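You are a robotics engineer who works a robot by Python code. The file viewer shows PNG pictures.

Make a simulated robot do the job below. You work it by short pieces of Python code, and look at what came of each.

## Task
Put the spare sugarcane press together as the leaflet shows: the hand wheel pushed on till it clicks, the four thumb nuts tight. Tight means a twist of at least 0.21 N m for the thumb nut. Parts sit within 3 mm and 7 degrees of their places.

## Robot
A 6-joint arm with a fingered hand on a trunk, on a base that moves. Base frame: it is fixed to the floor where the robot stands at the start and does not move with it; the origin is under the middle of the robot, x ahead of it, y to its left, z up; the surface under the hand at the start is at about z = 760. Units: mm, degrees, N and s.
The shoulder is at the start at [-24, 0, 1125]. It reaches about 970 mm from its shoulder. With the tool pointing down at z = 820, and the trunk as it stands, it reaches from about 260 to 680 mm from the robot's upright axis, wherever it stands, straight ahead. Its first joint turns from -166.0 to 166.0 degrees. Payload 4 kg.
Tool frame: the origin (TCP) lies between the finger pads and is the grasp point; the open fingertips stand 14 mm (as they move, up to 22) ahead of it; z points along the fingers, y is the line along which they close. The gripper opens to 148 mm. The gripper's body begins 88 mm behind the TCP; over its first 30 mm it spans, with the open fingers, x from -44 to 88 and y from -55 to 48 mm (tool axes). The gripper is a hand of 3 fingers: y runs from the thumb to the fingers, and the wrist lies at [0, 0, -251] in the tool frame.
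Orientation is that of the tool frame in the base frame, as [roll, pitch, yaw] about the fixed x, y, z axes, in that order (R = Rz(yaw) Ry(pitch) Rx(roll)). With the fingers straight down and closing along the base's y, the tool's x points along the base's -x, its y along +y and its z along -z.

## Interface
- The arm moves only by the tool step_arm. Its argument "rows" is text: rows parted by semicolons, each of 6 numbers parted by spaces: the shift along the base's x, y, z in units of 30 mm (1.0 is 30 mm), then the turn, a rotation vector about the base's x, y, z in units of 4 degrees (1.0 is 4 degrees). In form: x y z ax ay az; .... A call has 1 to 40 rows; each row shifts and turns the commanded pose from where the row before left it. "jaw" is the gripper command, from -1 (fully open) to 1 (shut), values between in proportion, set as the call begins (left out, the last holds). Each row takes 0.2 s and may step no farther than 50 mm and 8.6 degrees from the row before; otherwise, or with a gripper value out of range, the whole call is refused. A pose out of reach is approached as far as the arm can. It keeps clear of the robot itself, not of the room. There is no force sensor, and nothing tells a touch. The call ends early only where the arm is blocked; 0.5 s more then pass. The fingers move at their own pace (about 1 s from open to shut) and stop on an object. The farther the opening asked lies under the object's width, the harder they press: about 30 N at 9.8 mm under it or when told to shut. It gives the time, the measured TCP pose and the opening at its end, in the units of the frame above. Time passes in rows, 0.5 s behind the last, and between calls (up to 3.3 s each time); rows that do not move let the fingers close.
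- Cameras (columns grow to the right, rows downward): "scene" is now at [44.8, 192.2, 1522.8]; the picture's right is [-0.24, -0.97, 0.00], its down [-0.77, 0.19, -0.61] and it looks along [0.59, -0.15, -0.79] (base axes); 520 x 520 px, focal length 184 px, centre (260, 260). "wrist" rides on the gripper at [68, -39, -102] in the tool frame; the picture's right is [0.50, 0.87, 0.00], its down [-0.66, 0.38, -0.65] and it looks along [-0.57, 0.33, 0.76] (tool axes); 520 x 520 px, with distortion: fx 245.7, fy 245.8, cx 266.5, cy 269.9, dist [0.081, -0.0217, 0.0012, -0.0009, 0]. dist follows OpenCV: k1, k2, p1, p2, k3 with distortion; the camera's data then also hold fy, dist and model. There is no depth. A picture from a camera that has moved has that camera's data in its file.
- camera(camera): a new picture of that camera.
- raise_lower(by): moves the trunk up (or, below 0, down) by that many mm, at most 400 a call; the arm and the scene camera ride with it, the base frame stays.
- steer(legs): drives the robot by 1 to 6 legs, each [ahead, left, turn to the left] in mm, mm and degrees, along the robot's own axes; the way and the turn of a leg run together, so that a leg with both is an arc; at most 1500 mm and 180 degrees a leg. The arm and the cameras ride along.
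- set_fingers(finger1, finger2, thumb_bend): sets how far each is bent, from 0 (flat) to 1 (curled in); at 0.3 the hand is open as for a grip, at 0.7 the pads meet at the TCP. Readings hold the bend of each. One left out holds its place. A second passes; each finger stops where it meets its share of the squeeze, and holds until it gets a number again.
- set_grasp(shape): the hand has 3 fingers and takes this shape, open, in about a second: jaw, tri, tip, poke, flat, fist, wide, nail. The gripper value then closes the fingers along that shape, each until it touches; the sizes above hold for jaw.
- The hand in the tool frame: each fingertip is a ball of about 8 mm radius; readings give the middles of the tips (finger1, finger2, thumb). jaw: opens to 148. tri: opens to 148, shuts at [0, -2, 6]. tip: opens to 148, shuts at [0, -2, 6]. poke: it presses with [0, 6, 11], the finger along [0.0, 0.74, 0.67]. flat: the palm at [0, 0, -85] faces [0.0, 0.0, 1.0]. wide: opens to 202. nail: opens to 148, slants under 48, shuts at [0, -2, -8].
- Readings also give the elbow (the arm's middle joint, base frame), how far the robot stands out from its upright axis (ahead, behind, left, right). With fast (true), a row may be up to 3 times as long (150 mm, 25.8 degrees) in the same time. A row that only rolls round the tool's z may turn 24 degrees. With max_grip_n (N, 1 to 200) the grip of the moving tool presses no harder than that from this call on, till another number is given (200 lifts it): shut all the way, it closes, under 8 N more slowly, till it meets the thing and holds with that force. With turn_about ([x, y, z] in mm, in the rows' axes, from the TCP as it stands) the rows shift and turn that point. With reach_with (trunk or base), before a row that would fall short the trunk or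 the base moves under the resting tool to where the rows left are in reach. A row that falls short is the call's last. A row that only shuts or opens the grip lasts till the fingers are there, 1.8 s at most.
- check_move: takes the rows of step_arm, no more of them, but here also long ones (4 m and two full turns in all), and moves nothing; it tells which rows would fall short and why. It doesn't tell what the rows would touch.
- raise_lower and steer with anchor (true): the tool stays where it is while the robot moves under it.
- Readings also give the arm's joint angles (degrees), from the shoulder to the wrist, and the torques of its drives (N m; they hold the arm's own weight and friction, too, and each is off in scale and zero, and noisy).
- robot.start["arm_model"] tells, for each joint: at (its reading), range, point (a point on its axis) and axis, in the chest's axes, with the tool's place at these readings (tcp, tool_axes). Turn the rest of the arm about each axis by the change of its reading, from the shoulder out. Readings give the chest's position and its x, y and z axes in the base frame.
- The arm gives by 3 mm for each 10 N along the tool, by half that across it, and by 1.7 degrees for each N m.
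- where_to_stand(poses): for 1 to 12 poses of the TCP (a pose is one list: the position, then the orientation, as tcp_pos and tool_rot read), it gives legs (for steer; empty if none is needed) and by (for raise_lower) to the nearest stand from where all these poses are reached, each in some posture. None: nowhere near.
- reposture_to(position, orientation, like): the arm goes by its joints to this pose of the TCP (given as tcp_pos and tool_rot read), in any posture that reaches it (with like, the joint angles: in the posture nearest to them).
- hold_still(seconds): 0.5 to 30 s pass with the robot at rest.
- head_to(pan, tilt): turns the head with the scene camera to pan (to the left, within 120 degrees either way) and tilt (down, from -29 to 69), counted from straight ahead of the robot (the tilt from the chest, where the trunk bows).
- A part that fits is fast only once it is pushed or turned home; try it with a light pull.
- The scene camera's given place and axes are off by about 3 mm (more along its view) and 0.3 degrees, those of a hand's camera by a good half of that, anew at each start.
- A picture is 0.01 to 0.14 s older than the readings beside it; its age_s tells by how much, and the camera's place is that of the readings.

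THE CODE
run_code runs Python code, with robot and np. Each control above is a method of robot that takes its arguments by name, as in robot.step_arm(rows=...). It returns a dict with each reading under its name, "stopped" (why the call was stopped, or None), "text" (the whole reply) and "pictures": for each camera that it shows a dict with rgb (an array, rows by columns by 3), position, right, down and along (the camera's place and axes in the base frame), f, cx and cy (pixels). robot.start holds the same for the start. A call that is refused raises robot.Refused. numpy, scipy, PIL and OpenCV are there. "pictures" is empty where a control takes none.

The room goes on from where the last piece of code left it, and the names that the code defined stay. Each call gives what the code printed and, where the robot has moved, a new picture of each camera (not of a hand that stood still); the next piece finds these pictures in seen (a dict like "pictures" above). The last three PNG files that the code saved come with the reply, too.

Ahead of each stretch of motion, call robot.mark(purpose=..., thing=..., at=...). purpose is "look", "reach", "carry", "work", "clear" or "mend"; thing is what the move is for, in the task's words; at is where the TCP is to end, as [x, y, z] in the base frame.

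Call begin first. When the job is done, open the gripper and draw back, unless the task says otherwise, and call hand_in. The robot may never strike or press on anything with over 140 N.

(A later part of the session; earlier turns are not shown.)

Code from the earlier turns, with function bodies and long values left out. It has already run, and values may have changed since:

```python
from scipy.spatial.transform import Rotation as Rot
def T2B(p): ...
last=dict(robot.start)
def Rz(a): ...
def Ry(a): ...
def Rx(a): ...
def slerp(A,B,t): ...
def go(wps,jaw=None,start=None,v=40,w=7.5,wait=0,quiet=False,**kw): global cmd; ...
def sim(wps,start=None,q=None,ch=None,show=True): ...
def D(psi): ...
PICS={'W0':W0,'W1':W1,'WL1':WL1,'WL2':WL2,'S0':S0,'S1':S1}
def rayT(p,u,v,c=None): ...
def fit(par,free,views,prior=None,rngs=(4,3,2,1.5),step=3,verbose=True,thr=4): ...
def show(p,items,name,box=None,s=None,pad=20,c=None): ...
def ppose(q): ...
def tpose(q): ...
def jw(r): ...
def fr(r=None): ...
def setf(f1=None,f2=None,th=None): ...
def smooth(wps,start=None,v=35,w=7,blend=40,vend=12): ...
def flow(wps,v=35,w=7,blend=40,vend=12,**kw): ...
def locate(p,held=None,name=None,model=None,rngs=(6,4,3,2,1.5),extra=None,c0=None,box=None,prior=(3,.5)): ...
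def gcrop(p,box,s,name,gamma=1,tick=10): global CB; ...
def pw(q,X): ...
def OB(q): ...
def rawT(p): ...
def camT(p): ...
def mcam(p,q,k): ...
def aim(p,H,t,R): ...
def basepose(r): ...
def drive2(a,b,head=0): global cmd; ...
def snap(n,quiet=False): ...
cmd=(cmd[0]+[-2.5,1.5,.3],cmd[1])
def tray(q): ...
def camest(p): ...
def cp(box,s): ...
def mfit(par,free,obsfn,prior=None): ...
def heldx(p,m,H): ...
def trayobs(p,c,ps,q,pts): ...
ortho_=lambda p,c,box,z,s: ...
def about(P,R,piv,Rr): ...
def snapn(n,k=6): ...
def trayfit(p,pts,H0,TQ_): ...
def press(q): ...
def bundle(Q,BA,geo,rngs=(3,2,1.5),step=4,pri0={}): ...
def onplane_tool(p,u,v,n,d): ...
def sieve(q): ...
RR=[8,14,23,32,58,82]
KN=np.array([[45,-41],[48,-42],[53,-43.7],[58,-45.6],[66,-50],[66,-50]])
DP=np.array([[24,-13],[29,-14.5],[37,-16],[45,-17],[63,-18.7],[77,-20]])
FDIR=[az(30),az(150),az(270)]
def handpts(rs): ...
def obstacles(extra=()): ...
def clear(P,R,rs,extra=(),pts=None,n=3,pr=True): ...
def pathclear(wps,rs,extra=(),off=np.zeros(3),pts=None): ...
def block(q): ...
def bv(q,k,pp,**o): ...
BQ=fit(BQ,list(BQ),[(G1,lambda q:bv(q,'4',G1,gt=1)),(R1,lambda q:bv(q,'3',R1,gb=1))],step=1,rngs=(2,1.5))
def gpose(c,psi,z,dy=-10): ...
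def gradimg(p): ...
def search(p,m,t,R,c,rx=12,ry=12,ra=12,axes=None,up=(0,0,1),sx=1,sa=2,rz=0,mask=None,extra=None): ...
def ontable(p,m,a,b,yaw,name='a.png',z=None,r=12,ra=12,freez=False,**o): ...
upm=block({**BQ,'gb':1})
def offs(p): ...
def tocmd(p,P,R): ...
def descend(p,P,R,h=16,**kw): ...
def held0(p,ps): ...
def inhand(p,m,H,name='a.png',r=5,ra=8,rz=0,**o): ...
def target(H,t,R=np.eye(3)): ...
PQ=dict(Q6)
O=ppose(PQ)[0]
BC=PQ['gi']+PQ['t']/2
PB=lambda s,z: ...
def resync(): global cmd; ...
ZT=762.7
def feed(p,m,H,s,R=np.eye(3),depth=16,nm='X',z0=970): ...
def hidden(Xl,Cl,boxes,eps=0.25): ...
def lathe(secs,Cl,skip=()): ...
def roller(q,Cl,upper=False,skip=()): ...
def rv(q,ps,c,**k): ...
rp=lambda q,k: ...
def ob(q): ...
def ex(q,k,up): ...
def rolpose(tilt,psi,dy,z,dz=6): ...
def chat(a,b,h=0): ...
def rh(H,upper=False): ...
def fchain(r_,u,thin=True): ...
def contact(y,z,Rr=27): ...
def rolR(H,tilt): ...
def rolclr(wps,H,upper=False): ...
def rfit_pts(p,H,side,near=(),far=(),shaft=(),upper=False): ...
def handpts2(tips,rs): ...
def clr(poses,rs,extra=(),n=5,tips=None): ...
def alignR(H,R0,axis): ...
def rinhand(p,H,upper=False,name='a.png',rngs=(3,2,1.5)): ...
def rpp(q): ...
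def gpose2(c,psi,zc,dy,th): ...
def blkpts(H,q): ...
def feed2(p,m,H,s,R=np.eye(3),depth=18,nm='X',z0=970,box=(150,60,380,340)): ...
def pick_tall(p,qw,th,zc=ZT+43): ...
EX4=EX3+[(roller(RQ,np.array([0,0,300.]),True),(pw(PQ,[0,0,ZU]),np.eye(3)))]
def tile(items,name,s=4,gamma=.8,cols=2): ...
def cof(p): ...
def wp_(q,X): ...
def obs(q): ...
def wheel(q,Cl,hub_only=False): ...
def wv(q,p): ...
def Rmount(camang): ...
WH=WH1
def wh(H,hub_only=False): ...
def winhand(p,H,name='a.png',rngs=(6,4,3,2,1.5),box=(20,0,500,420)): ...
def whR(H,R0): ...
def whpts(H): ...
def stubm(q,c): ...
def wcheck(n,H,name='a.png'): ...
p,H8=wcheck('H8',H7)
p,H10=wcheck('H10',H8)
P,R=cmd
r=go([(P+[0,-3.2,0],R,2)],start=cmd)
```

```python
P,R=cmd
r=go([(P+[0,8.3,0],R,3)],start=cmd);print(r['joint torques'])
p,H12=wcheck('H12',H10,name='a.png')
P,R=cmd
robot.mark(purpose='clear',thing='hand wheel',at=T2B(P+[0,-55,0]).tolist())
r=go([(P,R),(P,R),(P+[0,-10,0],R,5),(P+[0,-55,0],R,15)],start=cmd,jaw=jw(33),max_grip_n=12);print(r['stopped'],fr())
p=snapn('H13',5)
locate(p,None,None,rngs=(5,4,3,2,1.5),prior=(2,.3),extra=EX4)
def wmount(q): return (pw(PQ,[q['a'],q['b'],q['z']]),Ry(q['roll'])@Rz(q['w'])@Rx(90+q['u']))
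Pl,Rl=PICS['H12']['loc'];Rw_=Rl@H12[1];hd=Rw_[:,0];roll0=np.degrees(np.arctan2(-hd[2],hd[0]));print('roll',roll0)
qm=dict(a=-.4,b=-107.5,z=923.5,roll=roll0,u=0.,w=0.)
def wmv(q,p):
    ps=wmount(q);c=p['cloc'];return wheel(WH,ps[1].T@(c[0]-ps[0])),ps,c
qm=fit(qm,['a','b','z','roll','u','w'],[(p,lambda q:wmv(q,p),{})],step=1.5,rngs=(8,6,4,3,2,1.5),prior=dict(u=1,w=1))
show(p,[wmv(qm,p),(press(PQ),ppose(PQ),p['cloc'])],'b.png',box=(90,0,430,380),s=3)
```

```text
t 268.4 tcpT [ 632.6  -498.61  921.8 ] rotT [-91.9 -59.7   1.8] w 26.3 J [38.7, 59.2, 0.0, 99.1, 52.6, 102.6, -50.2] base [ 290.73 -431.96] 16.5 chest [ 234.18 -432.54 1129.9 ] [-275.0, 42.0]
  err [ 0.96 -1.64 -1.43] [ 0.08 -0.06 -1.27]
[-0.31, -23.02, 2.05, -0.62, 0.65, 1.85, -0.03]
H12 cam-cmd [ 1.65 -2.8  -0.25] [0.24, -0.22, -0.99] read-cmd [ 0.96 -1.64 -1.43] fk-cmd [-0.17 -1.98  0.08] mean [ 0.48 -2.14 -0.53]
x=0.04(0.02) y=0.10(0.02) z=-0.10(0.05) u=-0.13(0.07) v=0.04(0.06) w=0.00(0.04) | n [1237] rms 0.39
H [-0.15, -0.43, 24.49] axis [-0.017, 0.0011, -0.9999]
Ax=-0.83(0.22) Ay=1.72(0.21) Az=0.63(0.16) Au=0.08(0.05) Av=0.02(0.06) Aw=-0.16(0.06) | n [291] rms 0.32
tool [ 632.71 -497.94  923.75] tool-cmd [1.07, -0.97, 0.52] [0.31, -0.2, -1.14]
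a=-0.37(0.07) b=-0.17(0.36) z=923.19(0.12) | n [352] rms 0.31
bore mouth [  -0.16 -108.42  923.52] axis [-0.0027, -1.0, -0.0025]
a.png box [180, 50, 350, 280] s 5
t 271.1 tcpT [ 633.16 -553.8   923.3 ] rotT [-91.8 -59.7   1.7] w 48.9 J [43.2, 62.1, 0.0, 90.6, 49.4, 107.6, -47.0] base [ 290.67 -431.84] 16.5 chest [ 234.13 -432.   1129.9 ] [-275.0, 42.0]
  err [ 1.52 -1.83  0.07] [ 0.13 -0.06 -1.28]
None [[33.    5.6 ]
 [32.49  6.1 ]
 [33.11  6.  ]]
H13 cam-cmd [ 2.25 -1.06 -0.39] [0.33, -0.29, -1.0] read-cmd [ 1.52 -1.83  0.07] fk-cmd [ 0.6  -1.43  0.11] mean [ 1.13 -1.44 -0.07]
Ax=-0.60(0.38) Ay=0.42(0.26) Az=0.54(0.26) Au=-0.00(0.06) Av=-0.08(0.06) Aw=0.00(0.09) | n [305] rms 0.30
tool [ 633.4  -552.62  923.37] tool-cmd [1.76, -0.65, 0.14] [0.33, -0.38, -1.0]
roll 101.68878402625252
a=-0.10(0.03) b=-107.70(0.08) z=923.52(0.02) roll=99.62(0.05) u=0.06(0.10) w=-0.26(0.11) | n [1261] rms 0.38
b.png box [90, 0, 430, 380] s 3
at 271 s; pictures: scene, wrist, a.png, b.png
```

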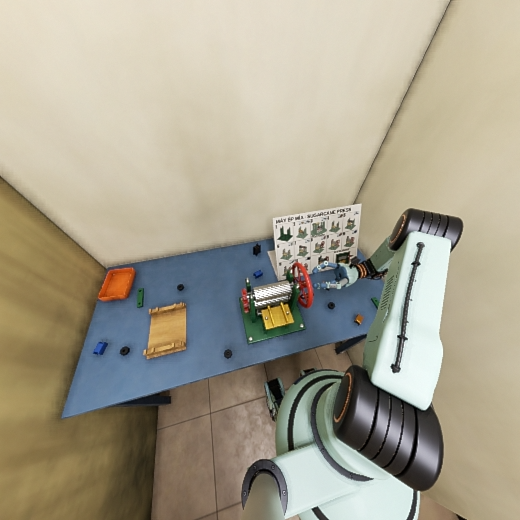

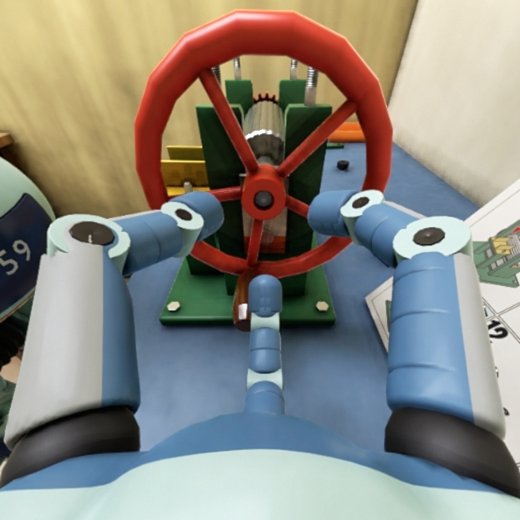

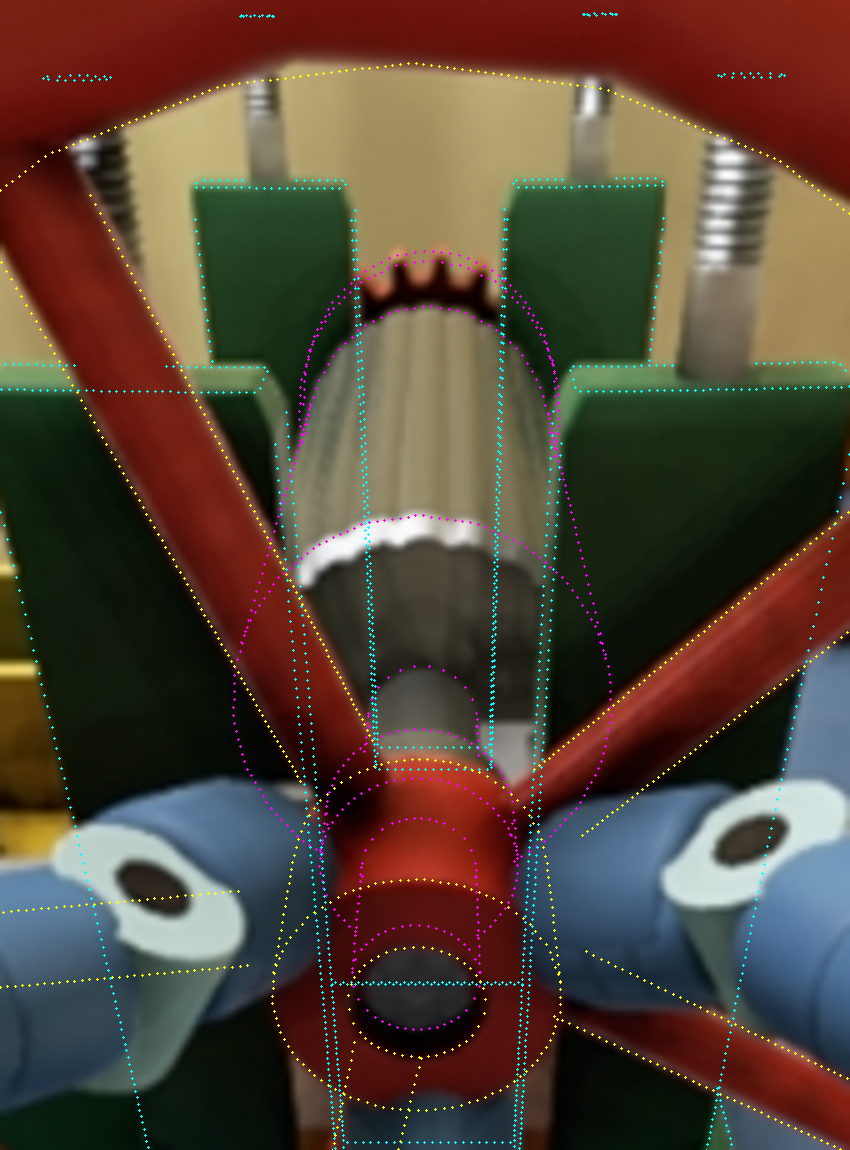

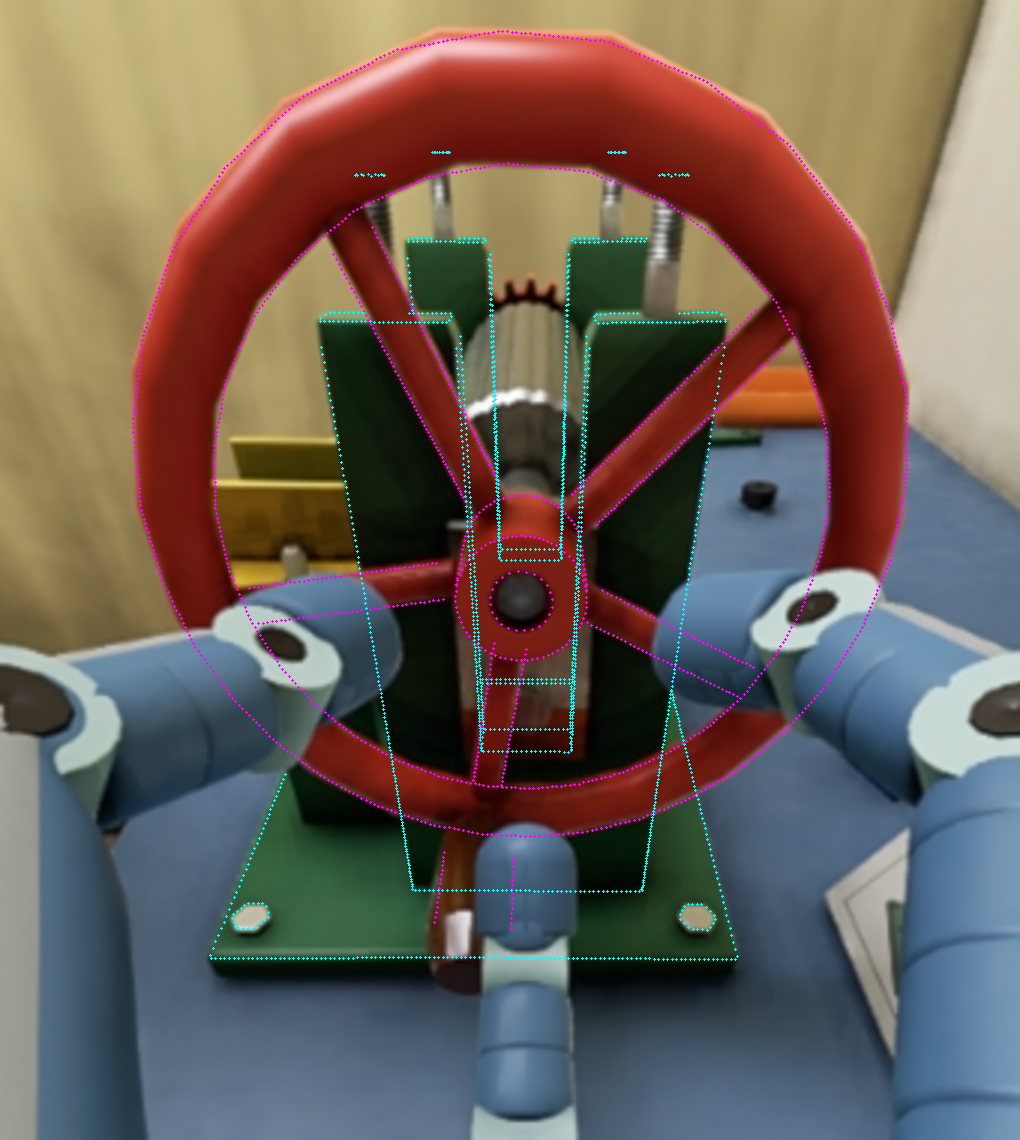

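```python
p=PICS['H13'];c=p['cloc']
gcrop(p,(230,160,300,265),10,'a.png',.45)
for u in [(283,237),(283,253),(243,175)]:
    C_,d_=rayT(p,*u,c);t=(O[1]-89.8-C_[1])/d_[1];print(u,C_+t*d_-O)
WB=-108.0
def handpts3(tips,rs):
    hp=handpts(rs)
    for k in range(3):
        r_=rs[k];u=FDIR[k];kn=[np.interp(r_,RR,KN[:,i]) for i in (0,1)];dp=[np.interp(r_,RR,DP[:,i]) for i in (0,1)]
        ch=[(r_,6,8.3),(dp[0],dp[1],9.3),(kn[0],kn[1],11),(41,-90,13)];j=k*23
        d=np.zeros(3) if tips is None else np.array(tips[k])-(u*r_+[0,0,6])
        for i in range(3):
            for t in np.linspace(0,1,7):
                c=np.array(ch[i])*(1-t)+np.array(ch[i+1])*t;hp[j]=np.r_[u*c[0]+[0,0,c[1]]+d*np.clip((c[1]+90)/96,0,1),c[2],i];j+=1
    return hp
def wclr(poses,rs,tips=None,pts=None):
    hp=handpts3(tips,rs) if pts is None else pts
    X=np.concatenate([hp[:,:3]@R.T+P-O for P,R,*_ in poses]);hp=np.tile(hp,(len(poses),1))
    rho=np.hypot(X[:,0],X[:,2]-923.5);db=X[:,1]-(WB-7.3)
    d=np.hypot(np.maximum(rho-79.4,0),db)-7.5-hp[:,3]   # whole disc
    dr=np.hypot(rho-79.4,db)-7.5-hp[:,3]
    dh=np.hypot(np.hypot(X[:,0]+13,X[:,2]-845),np.maximum(np.maximum(X[:,1]-WB,WB-70-X[:,1]),0))-11-hp[:,3]
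    d=np.minimum(np.minimum(dr,d+3),dh);k=d.argmin();return round(float(d[k]),1),['tip','mid','prox','body','cam'][int(hp[k,4])],X[k].round(0).tolist()
tipsB=[[13.8,11.2,6],[-13.8,11.2,6],[0,-21.6,6]]
for tilt in (0,8,12,15,18,22):
    R=Rx(-tilt)@D(180);out=[]
    for zt in (974,978,984,992,1002):
        P=O+[0,-BC-17.3,zt]-R@[0,11.2,6];out.append(wclr([(P,R)],(16,16,22),tipsB)[0])
    print(tilt,(R[:,2]).round(2),out)
```

```text
(283, 237) [ 17.73 -89.8  864.83]
(283, 253) [ 18.59 -89.8  845.2 ]
(243, 175) [-17.05 -89.8  924.16]
0 [ 0.  0. -1.] [-6.1, -4.9, -3.1, -0.9, 2.3]
8 [ 0.   -0.14 -0.99] [-2.4, -1.6, -0.6, 0.9, 2.8]
12 [ 0.   -0.21 -0.98] [-0.5, -0.1, 0.7, 1.7, 3.0]
15 [ 0.   -0.26 -0.97] [0.9, 1.1, 1.6, 2.2, 3.1]
18 [ 0.   -0.31 -0.95] [2.2, 2.2, 2.5, 2.8, 3.1]
22 [ 0.   -0.37 -0.93] [3.8, 3.7, 3.5, 3.3, 3.1]
at 271 s; pictures: a.png
```

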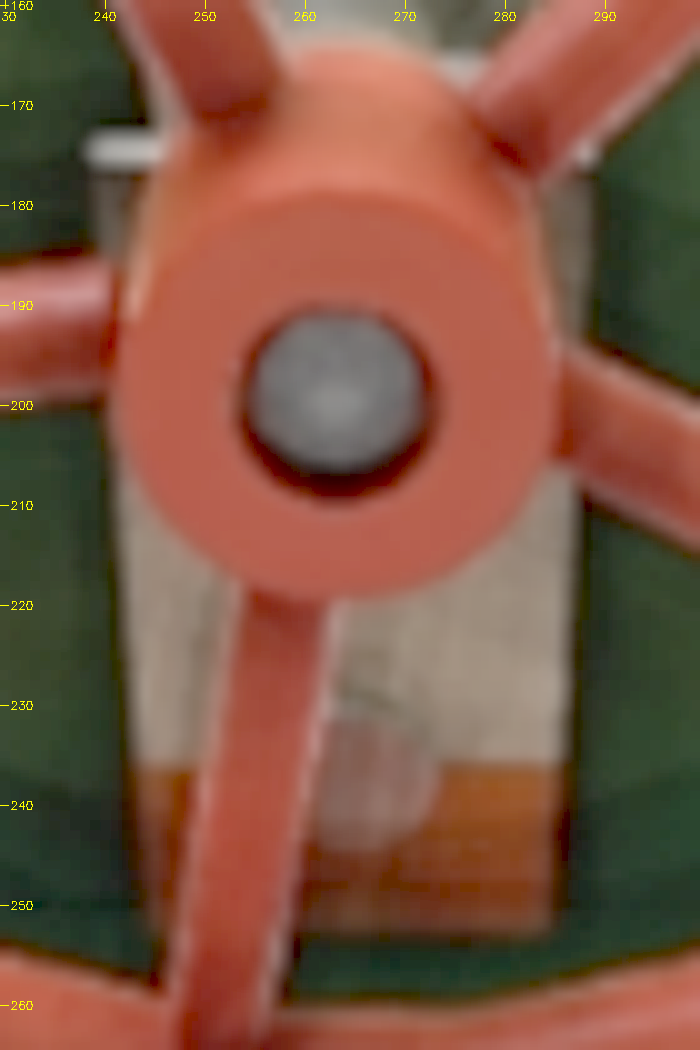

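```python
def gpose3(c,psi,zthumb,dy,tau):
    """block centre line at tool-side offset dy; thumb tip (r=21.6) at height zthumb"""
    R=D(psi)@Rx(-tau);yh=D(psi)[:,1]
    mid=np.array([c[0],c[1],zthumb+17.5*np.tan(np.radians(tau))])
    return mid-R@[0,-5.2,6]-yh*(dy+5.2)*1.0,R
Pg,Rg=gpose3([673,-651],-135,ZT+10.7,-14,9);print(Pg,[ (Pg+Rg@np.array(t)-[673,-651,ZT]).round(1) for t in ([13,7.5,6],[0,-37,6])])
P,R=cmd
wps=[(P+[8,-55,8],slerp(R,Rg,.2)),(np.array([668,-655,900.]),slerp(R,Rg,.8)),(Pg+[0,0,70],Rg),(Pg+[0,0,42],Rg)]
sim(wps+[(Pg,Rg)],start=cmd)
S=smooth(wps,cmd,35,7);print(wclr(S,(33,33,33)),clr(S,(33,33,33),n=2),wclr([(Pg,Rg)],(15,15,37)))
print('max a',max((handpts((33,33,33))[:,:3]@R_.T+P_)[:,0].max() for P_,R_,_ in S))
```

```text
[ 682.19 -660.19  782.91] [array([24.3, -5.9, 15.5]), array([-16. ,  16. ,   8.5])]
[ 639.64 -606.97  931.23] [ 47.09  52.99  90.46  44.42  96.48 -40.67] 
[ 668. -655.  900.] [ 36.84  28.75 112.09  30.96  39.36 -19.74] 
[ 682.19 -660.19  852.91] [ 26.9   31.05 117.41   2.2   16.22  16.24] 
[ 682.19 -660.19  824.91] [ 26.68  34.89 116.91   2.5   12.88  16.12] 
[ 682.19 -660.19  782.91] [ 26.36  40.84 115.5    3.26   8.34  15.65] 
(28.7, 'tip', [0.0, -198.0, 887.0]) [('collar/tip', 72.8), ('spacer/tip', 88.5)] (53.0, 'cam', [52.0, -203.0, 873.0])
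max a 733.1948294227104
at 271 s; pictures: none, as the robot has not moved
```

```python
robot.mark(purpose='reach',thing='upper bearing',at=T2B(Pg).tolist())
r=flow(wps,v=35,max_grip_n=12);print(r['stopped'])
setf(.66,.66,.55)
p=snapn('D1',5)
q=ontable(p,upm,673,-651,-135,r=14,ra=16)
q_=fit(dict(BQ,gb=1,**q),['a','b','yaw','H'],[(p,lambda q:(block(q),tpose(q),camest(p)),{})],step=1,rngs=(2,1.5))
```

```text
t 275.2 tcpT [ 682.44 -659.94  824.2 ] rotT [170.5  -0.5  45.5] w 48.9 J [26.8, 34.8, 0.0, 117.5, 4.6, 11.6, 13.5] base [ 290.76 -431.87] 16.5 chest [ 234.13 -432.   1129.9 ] [-275.0, 42.0]
  err [ 0.25  0.25 -0.71] [ 0.   -0.71  0.5 ]
None
bend [0.64, 0.65, 0.55] r,z [[18.1, 6.9], [17.4, 6.7], [34.2, 6.1]] w 32.3
D1 cam-cmd [ 2.19  0.49 -1.22] [0.04, -0.68, 0.67] read-cmd [-0.09  0.14 -0.71] fk-cmd [ 0.26 -0.41 -0.38] mean [ 0.45  0.07 -0.77]
a=674.04(0.05) b=-649.91(0.06) yaw=-135.51(0.21) | n [330] rms 0.32
a.png box [195, 133, 279, 238] s 8
a=674.27(0.06) b=-649.47(0.12) yaw=-135.87(0.19) H=20.86(0.24) | n [334] rms 0.30
at 276 s; pictures: scene, wrist, a.png
```

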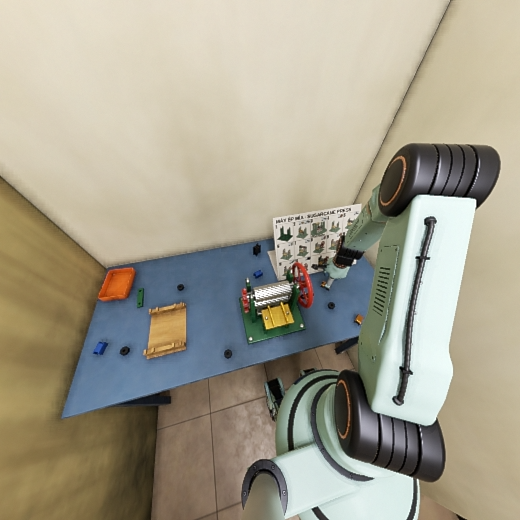

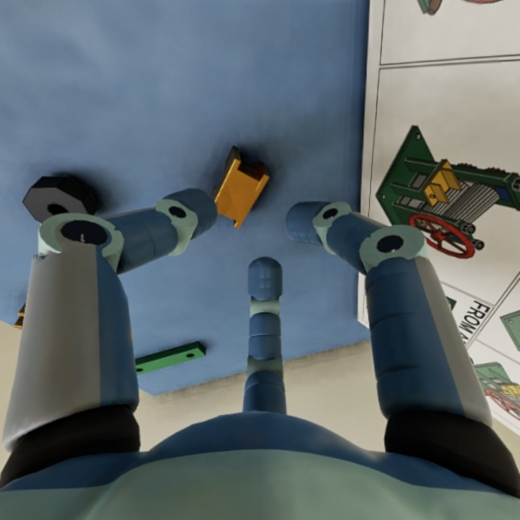

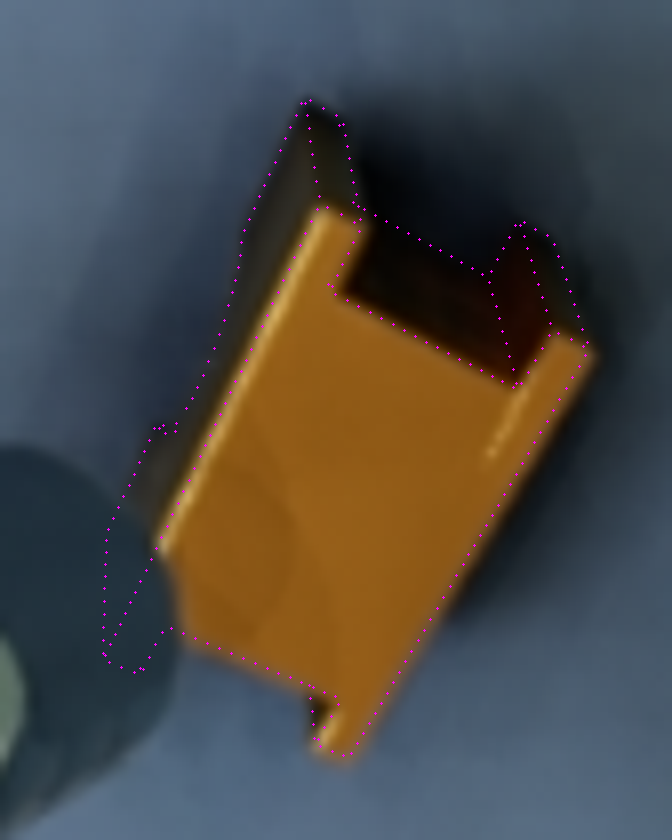

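```python
UQ=dict(BQ,H=20.3,gb=1,gt=0,w=7.4);upm=block(UQ)
q=fit(dict(q_),['a','b','yaw'],[(p,lambda q:(upm,tpose(q),camest(p)),{})],step=1,rngs=(2,1.5))
def pick3(p,q,zth,tau,dy0=-12.7,dy1=-10):
    Pg,Rg=tocmd(p,*gpose3([q['a'],q['b']],q['yaw'],zth,dy0,tau));Pg2,_=tocmd(p,*gpose3([q['a'],q['b']],q['yaw'],zth,dy1,tau))
    r=go([(Pg+[0,0,20],Rg,18),(Pg+[0,0,3],Rg,9),(Pg2,Rg,4)],start=cmd);print(r['stopped'],r['fingertips'])
    r=setf(None,None,.635);print(r['fingertips'])
pick3(p,q,ZT+11.2,9)
p=snapn('D2',4)
H0=held0(p,tpose(q));print(H0[0])
H=inhand(p,upm,(H0[0]+[0,3,0],H0[1]));print(Rot.from_matrix(H0[1].T@H[1]).as_rotvec(degrees=True))
print('tips in block',[(H[1].T@(np.array(t)-H[0])).round(1).tolist() for t in last['fingertips']])
```

```text
a=674.17(0.05) b=-649.68(0.06) yaw=-135.59(0.19) | n [332] rms 0.29
t 278.0 tcpT [ 682.11 -656.19  784.5 ] rotT [170.4  -0.4  44.1] w 30.0 J [26.0, 40.3, 0.0, 116.8, 3.9, 6.9, 16.3] base [ 290.76 -431.87] 16.5 chest [ 234.23 -432.03 1129.9 ] [-275.0, 42.0]
  err [ 2.1  -0.01  0.32] [-0.12 -1.18  0.15]
None [[13.0, 8.4, 5.9], [-12.6, 8.3, 6.5], [0.0, -34.2, 6.1]]
bend [0.65, 0.65, 0.63] r,z [[17.1, 7.5], [17.3, 6.0], [22.5, 6.9]] w 20.8
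[[13.9, 10.0, 7.5], [-14.0, 10.2, 6.0], [0.3, -22.5, 6.9]]
D2 cam-cmd [1.91 1.48 0.12] [0.05, -1.17, 0.31] read-cmd [2.03 0.12 0.32] fk-cmd [ 0.21  0.72 -0.03] mean [1.05 0.77 0.14]
[ -1.05 -12.26  19.9 ]
x=-0.27(0.50) y=-9.43(0.28) z=19.51(0.58) u=-0.83(0.61) v=-0.78(0.56) w=2.16(0.38) | n [100] rms 0.23
a.png box [197, 164, 311, 295] s 8
H [-0.27 -9.43 19.51] [ 8.42 -1.01 -0.04]
[ 0.81 -0.77 -0.29]
tips in block [[-13.9, 17.5, 15.0], [14.0, 17.4, 16.0], [-0.4, -14.8, 10.6]]
at 279 s; pictures: scene, wrist, a.png
```

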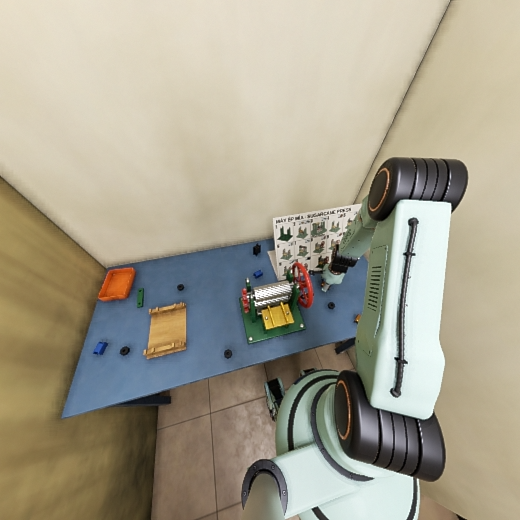

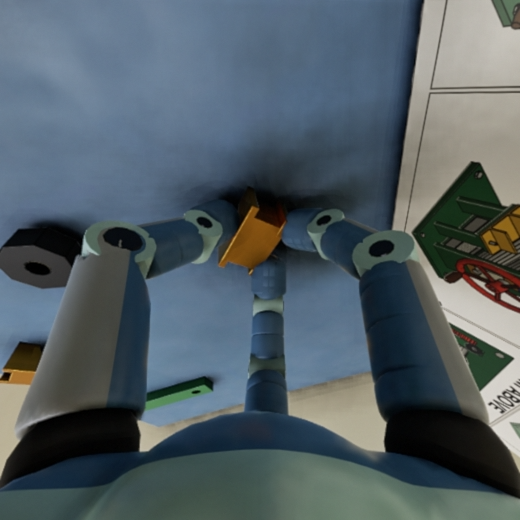

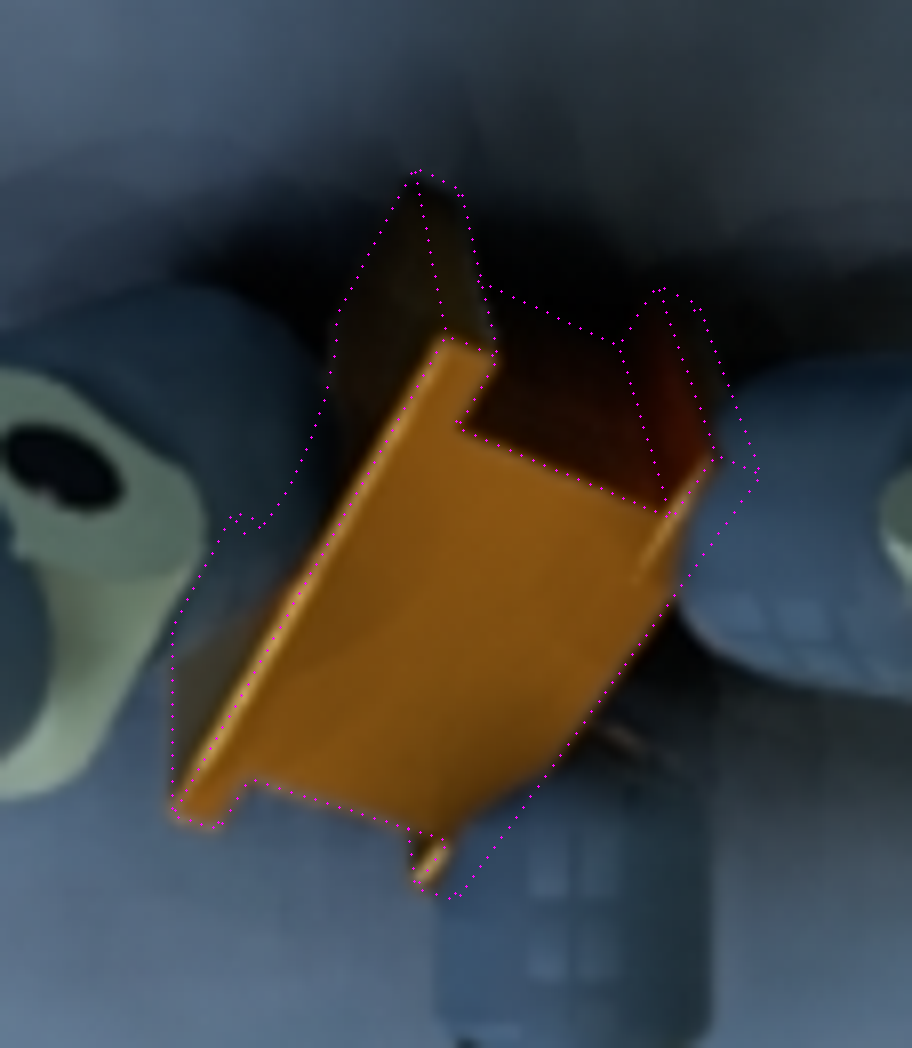

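```python
RB=lambda t:Rx(-t)@Rz(180)
Pt,Rt=target(H,(0,-BC+.4,977),RB(3))
P,R=cmd
wps=[(P+[0,0,70],R),(np.array([655,-620,1010.]),slerp(R,Rt,.5)),(Pt+[0,-85,85],slerp(R,Rt,.95)),(Pt+[0,12,62],Rt),(Pt+[0,6,20],Rt),(Pt,Rt)]
sim(wps,start=cmd);tips=last['fingertips']
S=smooth(wps,cmd,35,7,blend=30,vend=8);print(wclr(S,(17,17,22),tips),wclr(S,None,pts=blkpts(H,UQ)),clr(S,(17,17,22),n=2));pathclear(S,None,pts=blkpts(H,UQ))
for z,t in ((970,3),(965,5),(960,7),(958,7)): ps_=[target(H,(0,-BC,z),RB(t))];print(z,t,wclr(ps_,(17,17,22),tips),clr(ps_,(17,17,22),n=2,tips=tips))
robot.mark(purpose='carry',thing='upper bearing',at=T2B(target(H,(0,-BC,959),RB(6))[0]).tolist())
r=flow(wps,v=35,blend=30,vend=8);print(r['stopped'],r['fingertips'])
p=snapn('D3',4);H=inhand(p,upm,H,None,r=3,ra=4)
EX2=EX4
locate(p,(upm,H),'a.png',rngs=(6,4,3,2,1.5),prior=(1.5,.25),box=(100,60,400,360),extra=EX2)
```

```text
[ 680.01 -656.18  854.18] [ 26.35  30.67 117.78   0.28  16.69  19.59] 
[ 655. -620. 1010.] [ 22.28   7.95 120.74  -7.23  37.34  51.34] 
[ 632.09 -534.12 1083.  ] [  8.78  -3.8  121.53 -12.37  52.35  86.32] 
[ 632.09 -437.12 1060.  ] [ -7.82  -1.85 123.55 -15.83  52.37 107.47] 
[ 632.09 -443.12 1018.  ] [ -6.71   2.19 126.84 -17.56  45.08 109.11] 
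[ 632.09 -449.12  998.  ] [ -5.67   4.36 128.19 -18.61  41.5  109.62] 
(2.7, 'tip', [20.0, -97.0, 1004.0]) (19.6, 'tip', [19.0, -88.0, 998.0]) [('stud/tip', 6.4), ('stud/mid', 16.3)]
min clearance [(8.3, [632.0, -449.0, 998.0]), (8.3, [632.0, -447.0, 1006.0])]
970 3 (1.3, 'tip', [22.0, -98.0, 1001.0]) [('stud/tip', 6.7), ('post/tip', 11.6)]
965 5 (1.9, 'tip', [24.0, -97.0, 1000.0]) [('stud/tip', 4.9), ('post/tip', 7.6)]
960 7 (2.8, 'tip', [26.0, -96.0, 1000.0]) [('stud/tip', 3.0), ('post/tip', 3.9)]
958 7 (2.8, 'tip', [26.0, -96.0, 998.0]) [('stud/tip', 2.5), ('post/tip', 2.6)]
t 283.7 tcpT [ 632.   -449.47  997.6 ] rotT [167.7  -1.6   0.2] w 20.6 J [-6.3, 4.1, 0.0, 128.7, -20.4, 41.1, 111.6] base [ 290.67 -431.84] 16.5 chest [ 234.13 -432.   1129.9 ] [-275.0, 42.0]
  err [-0.1  -0.34 -0.4 ] [-0.88 -0.59  0.17]
None [[12.9, 9.5, 7.4], [-12.9, 9.9, 5.8], [0.3, -22.5, 6.9]]
D3 cam-cmd [ 0.35 -1.18  0.56] [-0.83, -0.57, 0.26] read-cmd [-0.1  -0.34 -0.4 ] fk-cmd [-0.14 -0.29  0.32] mean [-0.29 -0.6   0.16]
x=-0.51(0.26) y=-9.55(0.19) z=19.25(0.41) u=-0.83(0.40) v=-1.76(0.37) w=0.04(0.28) | n [140] rms 0.29
H [-0.51 -9.55 19.25] [ 7.59 -2.76  0.14]
Ax=0.35(0.23) Ay=0.73(0.26) Az=-0.56(0.30) Au=0.09(0.06) Av=-0.08(0.05) Aw=-0.14(0.12) | n [234] rms 0.31
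tool [ 632.78 -449.26  997.82] tool-cmd [0.68, -0.14, -0.18] [-0.73, -0.65, 0.12]
held rel press [0.66, -78.95, 976.98] [4.56, -1.05, 179.69]
a.png box [100, 60, 400, 360] s 4.0
at 284 s; pictures: scene, wrist, a.png
```

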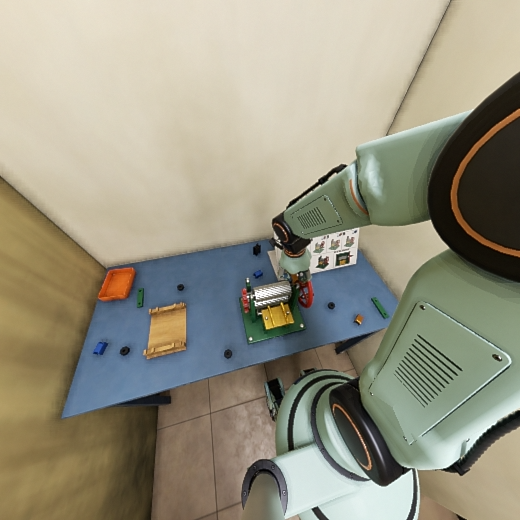

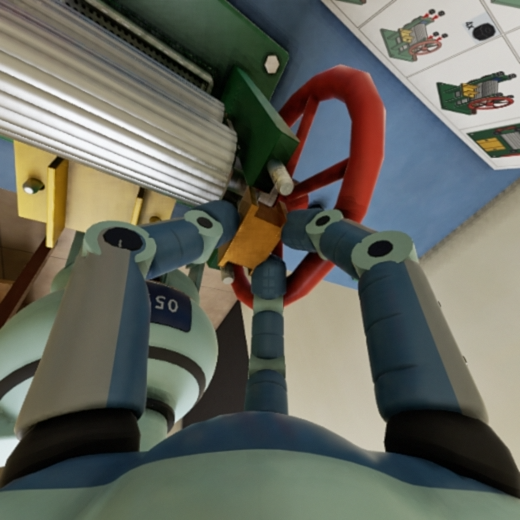

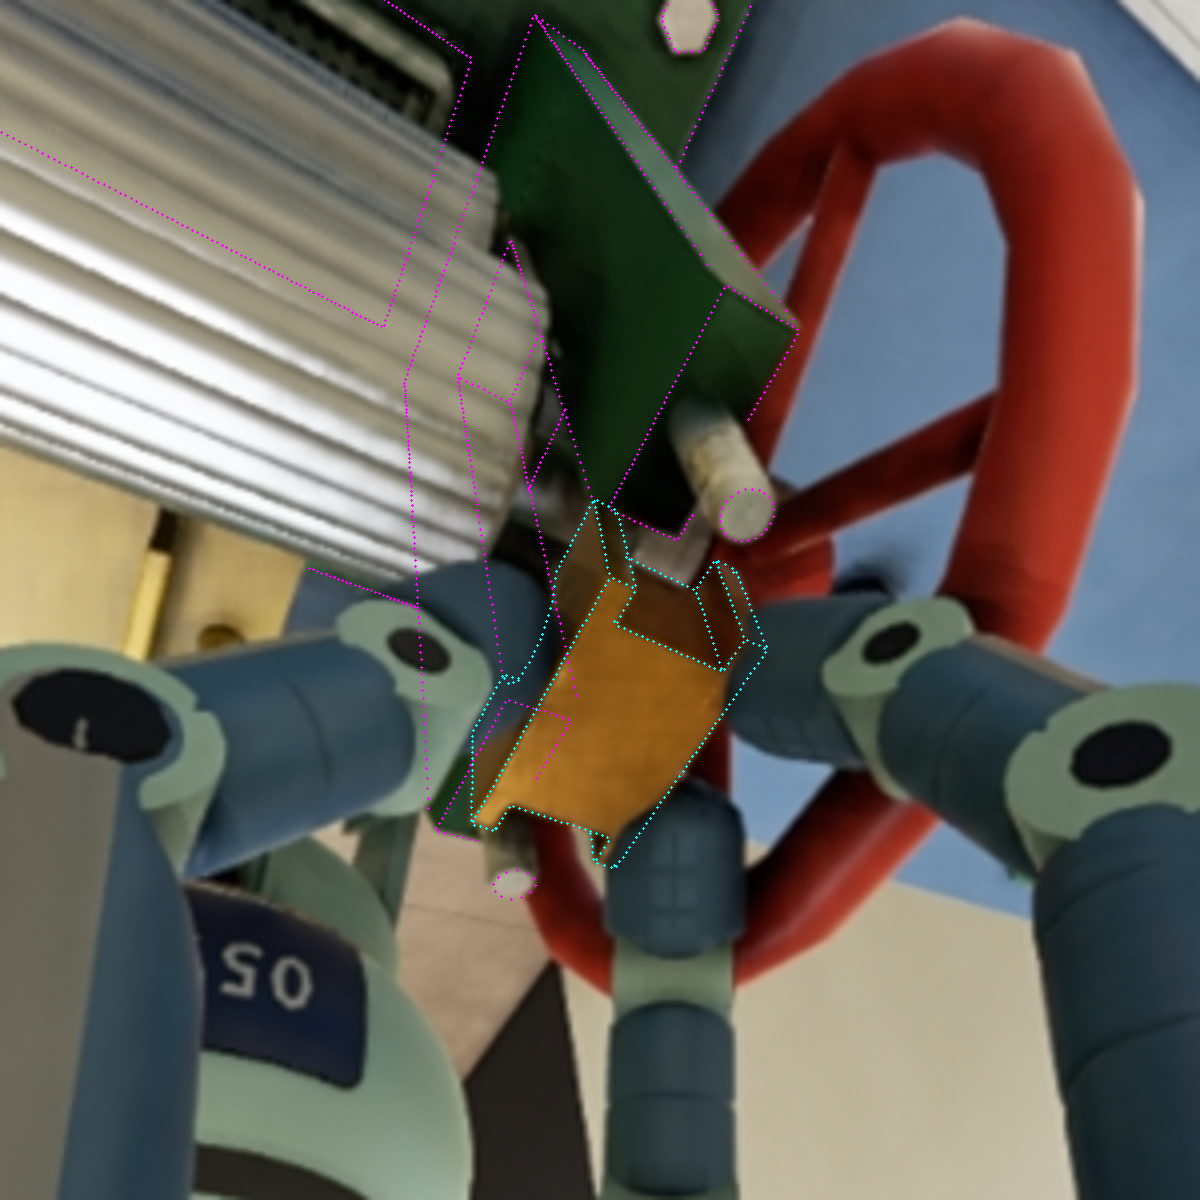

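```python
def feed3(p,m,H,s,nm,t0=3.5,t1=5,z1=958.5,RBf=RB):
    Pa,Ra=aim(p,H,(0,s*BC,970.5),RBf(t0));Pb,Rb=aim(p,H,(0,s*(BC+.4*(t1>0)),z1),RBf(t1));print('corr',Pa-cmd[0],Pb-Pa)
    r=go([(Pa,Ra,5),(Pb,Rb,3)],start=cmd)
    p=snapn(nm,3);print(r['fingertips'])
    H=inhand(p,m,H,None,r=2,ra=2,rz=3)
    locate(p,(m,H),'a.png',rngs=(4,3,2,1.5),prior=(1.5,.25),box=(100,60,400,360),extra=EX4)
    return p,H
p,H=feed3(p,upm,H,-1,'D4')
```

```text
corr [-1.02 -0.55 -6.59] [  0.     0.14 -11.86]
t 285.2 tcpT [ 632.03 -447.6   980.4 ] rotT [167.2  -2.4   0.6] w 21.3 J [-6.8, 5.9, 0.0, 130.4, -23.3, 37.4, 114.8] base [ 290.67 -431.84] 16.6 chest [ 234.74 -431.03 1129.1 ] [-275.0, 42.0]
  err [0.96 1.93 0.85] [-0.93 -0.34  0.23]
D4 cam-cmd [1.46 2.33 0.51] [-0.82, -0.38, 0.36] read-cmd [0.96 1.93 0.85] fk-cmd [0.84 1.7  0.11] mean [0.76 1.99 0.49]
[[14.3, 10.6, 7.2], [-12.9, 9.9, 5.8], [0.3, -22.5, 6.9]]
x=0.67(0.42) y=-9.16(0.19) z=18.36(0.52) u=-1.04(0.37) v=1.48(0.50) w=-0.02(0.30) | n [112] rms 0.25
H [ 0.67 -9.16 18.36] [ 6.54 -1.28  0.04]
Ax=0.45(0.20) Ay=-1.06(0.25) Az=-0.60(0.20) Au=-0.03(0.07) Av=0.33(0.04) Aw=-0.03(0.10) | n [243] rms 0.31
tool [ 632.41 -448.28  979.85] tool-cmd [1.33, 1.24, 0.3] [-0.85, -0.04, 0.34]
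held rel press [1.55, -78.34, 959.95] [6.17, 0.84, -179.48]
a.png box [100, 60, 400, 360] s 4.0
at 285 s; pictures: scene, wrist, a.png
```

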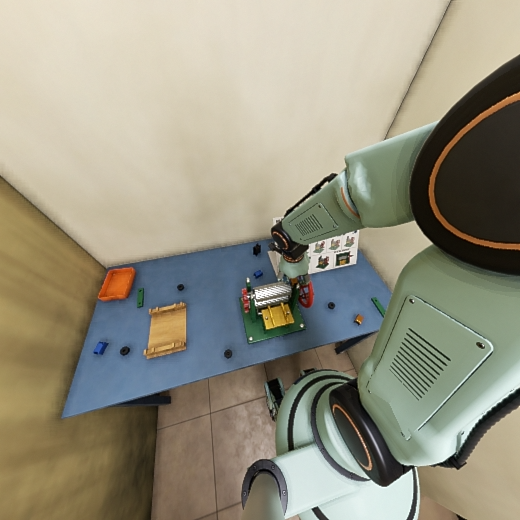

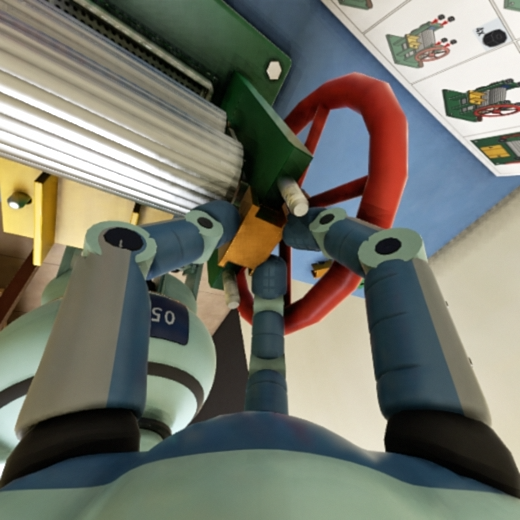

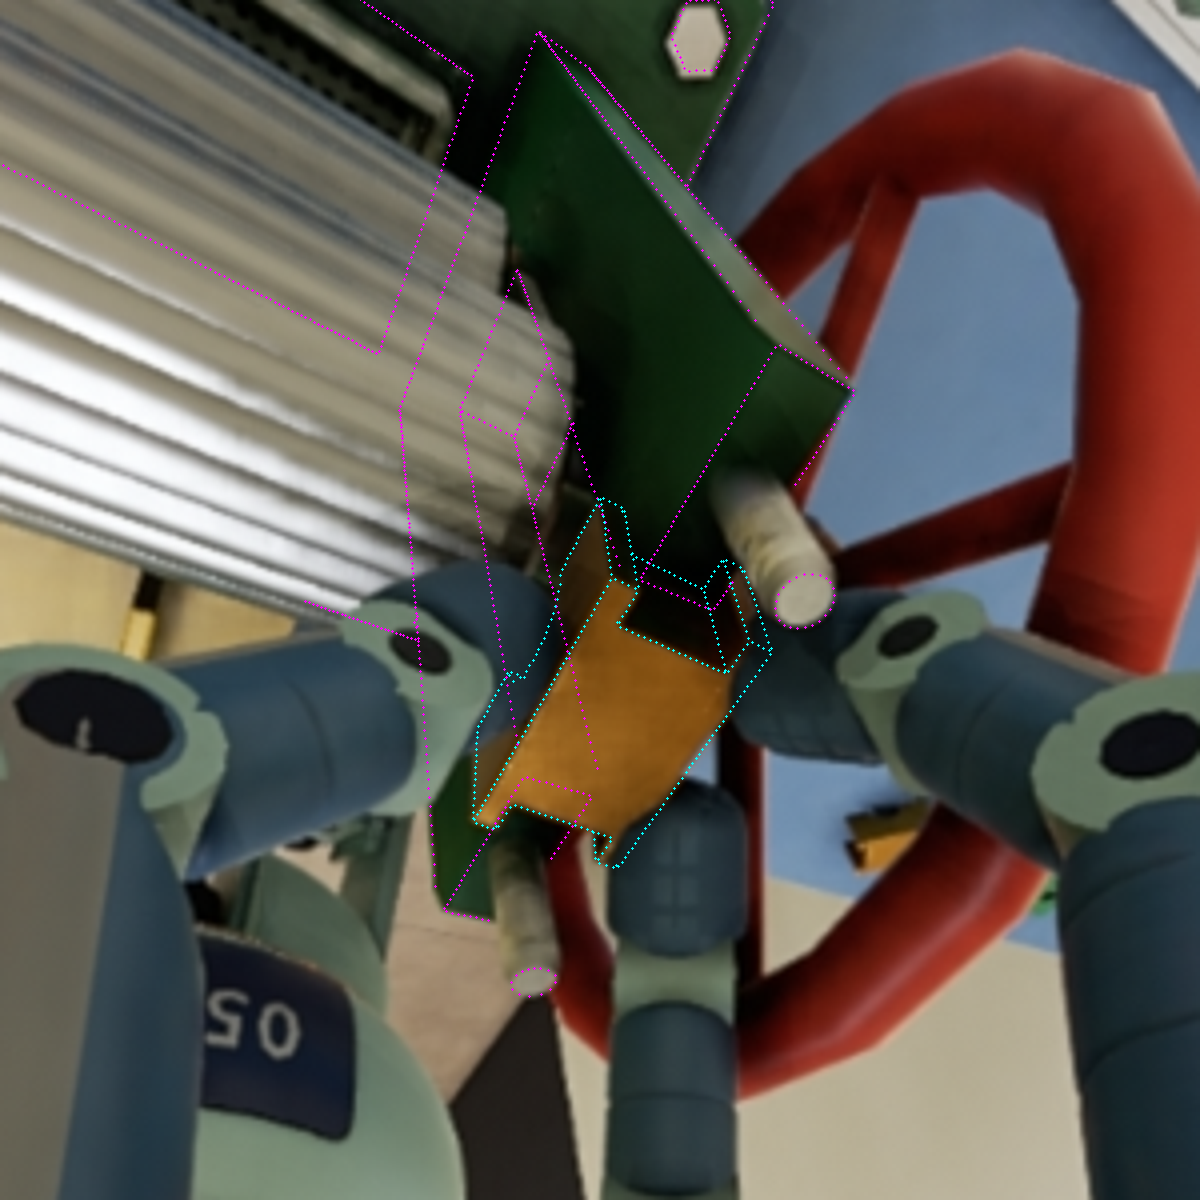

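```python
P,R=cmd
r=go([(P+[-.6,-.9,-3],R,3)],start=cmd);print(r['fingertips'])
robot.mark(purpose='clear',thing='upper bearing',at=T2B(P+[0,12,70]).tolist())
setf(.635,.635,.56)
p=snapn('D5',4)
def seatfit(p,m,s,z0,name='a.png',rz=8,box=(150,100,370,320),R=np.eye(3)):
    locate(p,None,None,rngs=(4,3,2,1.5),prior=(1.5,.25),extra=EX4)
    c=p['cloc'];ex=[(press(PQ),ppose(PQ))]
    t,R2=search(p,m,pw(PQ,[0,s*BC,z0]),R,c,0,0,0,rz=rz,extra=ex)
    q=dict(a=t[0],b=t[1],z=t[2],yaw=0.)
    q=fit(q,['a','b','z'],[(p,lambda q:(m,tpose(q),c),dict(extra=ex))],step=1,rngs=(2,1.5),prior=dict(a=.5,b=.5))
    print('rel',np.array([q['a'],q['b'],q['z']])-O)
    show(p,[(m,tpose(q),c),(press(PQ),ppose(PQ),c)],name,box=box,s=5)
seatfit(p,upm,-1,925)
```

```text
t 286.1 tcpT [ 631.71 -449.38  977.1 ] rotT [167.2  -2.4   0.6] w 21.4 J [-6.7, 6.2, 0.0, 130.6, -23.5, 36.9, 115.2] base [ 290.76 -431.87] 16.5 chest [ 234.83 -431.06 1129.1 ] [-275.0, 42.0]
  err [1.24 1.05 0.55] [-0.93 -0.34  0.23]
[[14.3, 10.6, 7.2], [-12.9, 9.9, 5.8], [0.3, -22.5, 6.9]]
bend [0.64, 0.66, 0.55] r,z [[19.3, 5.0], [16.0, 3.8], [36.4, 6.7]] w 34.1
D5 cam-cmd [ 2.27  2.46 -0.25] [-1.12, -0.35, 0.38] read-cmd [ 0.88  2.3  -0.55] fk-cmd [ 1.17  2.46 -0.49] mean [ 1.11  2.41 -0.43]
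Ax=-0.36(0.18) Ay=-0.95(0.26) Az=-0.76(0.19) Au=0.04(0.07) Av=0.33(0.04) Aw=-0.01(0.09) | n [294] rms 0.33
tool [ 631.82 -448.85  975.86] tool-cmd [1.34, 1.58, -0.68] [-1.08, -0.02, 0.37]
a=631.85(0.33) b=-443.96(0.32) z=921.06(0.98) | n [127] rms 0.37
rel [ -0.45 -78.94 921.06]
a.png box [150, 100, 370, 320] s 5
at 287 s; pictures: scene, wrist, a.png
```

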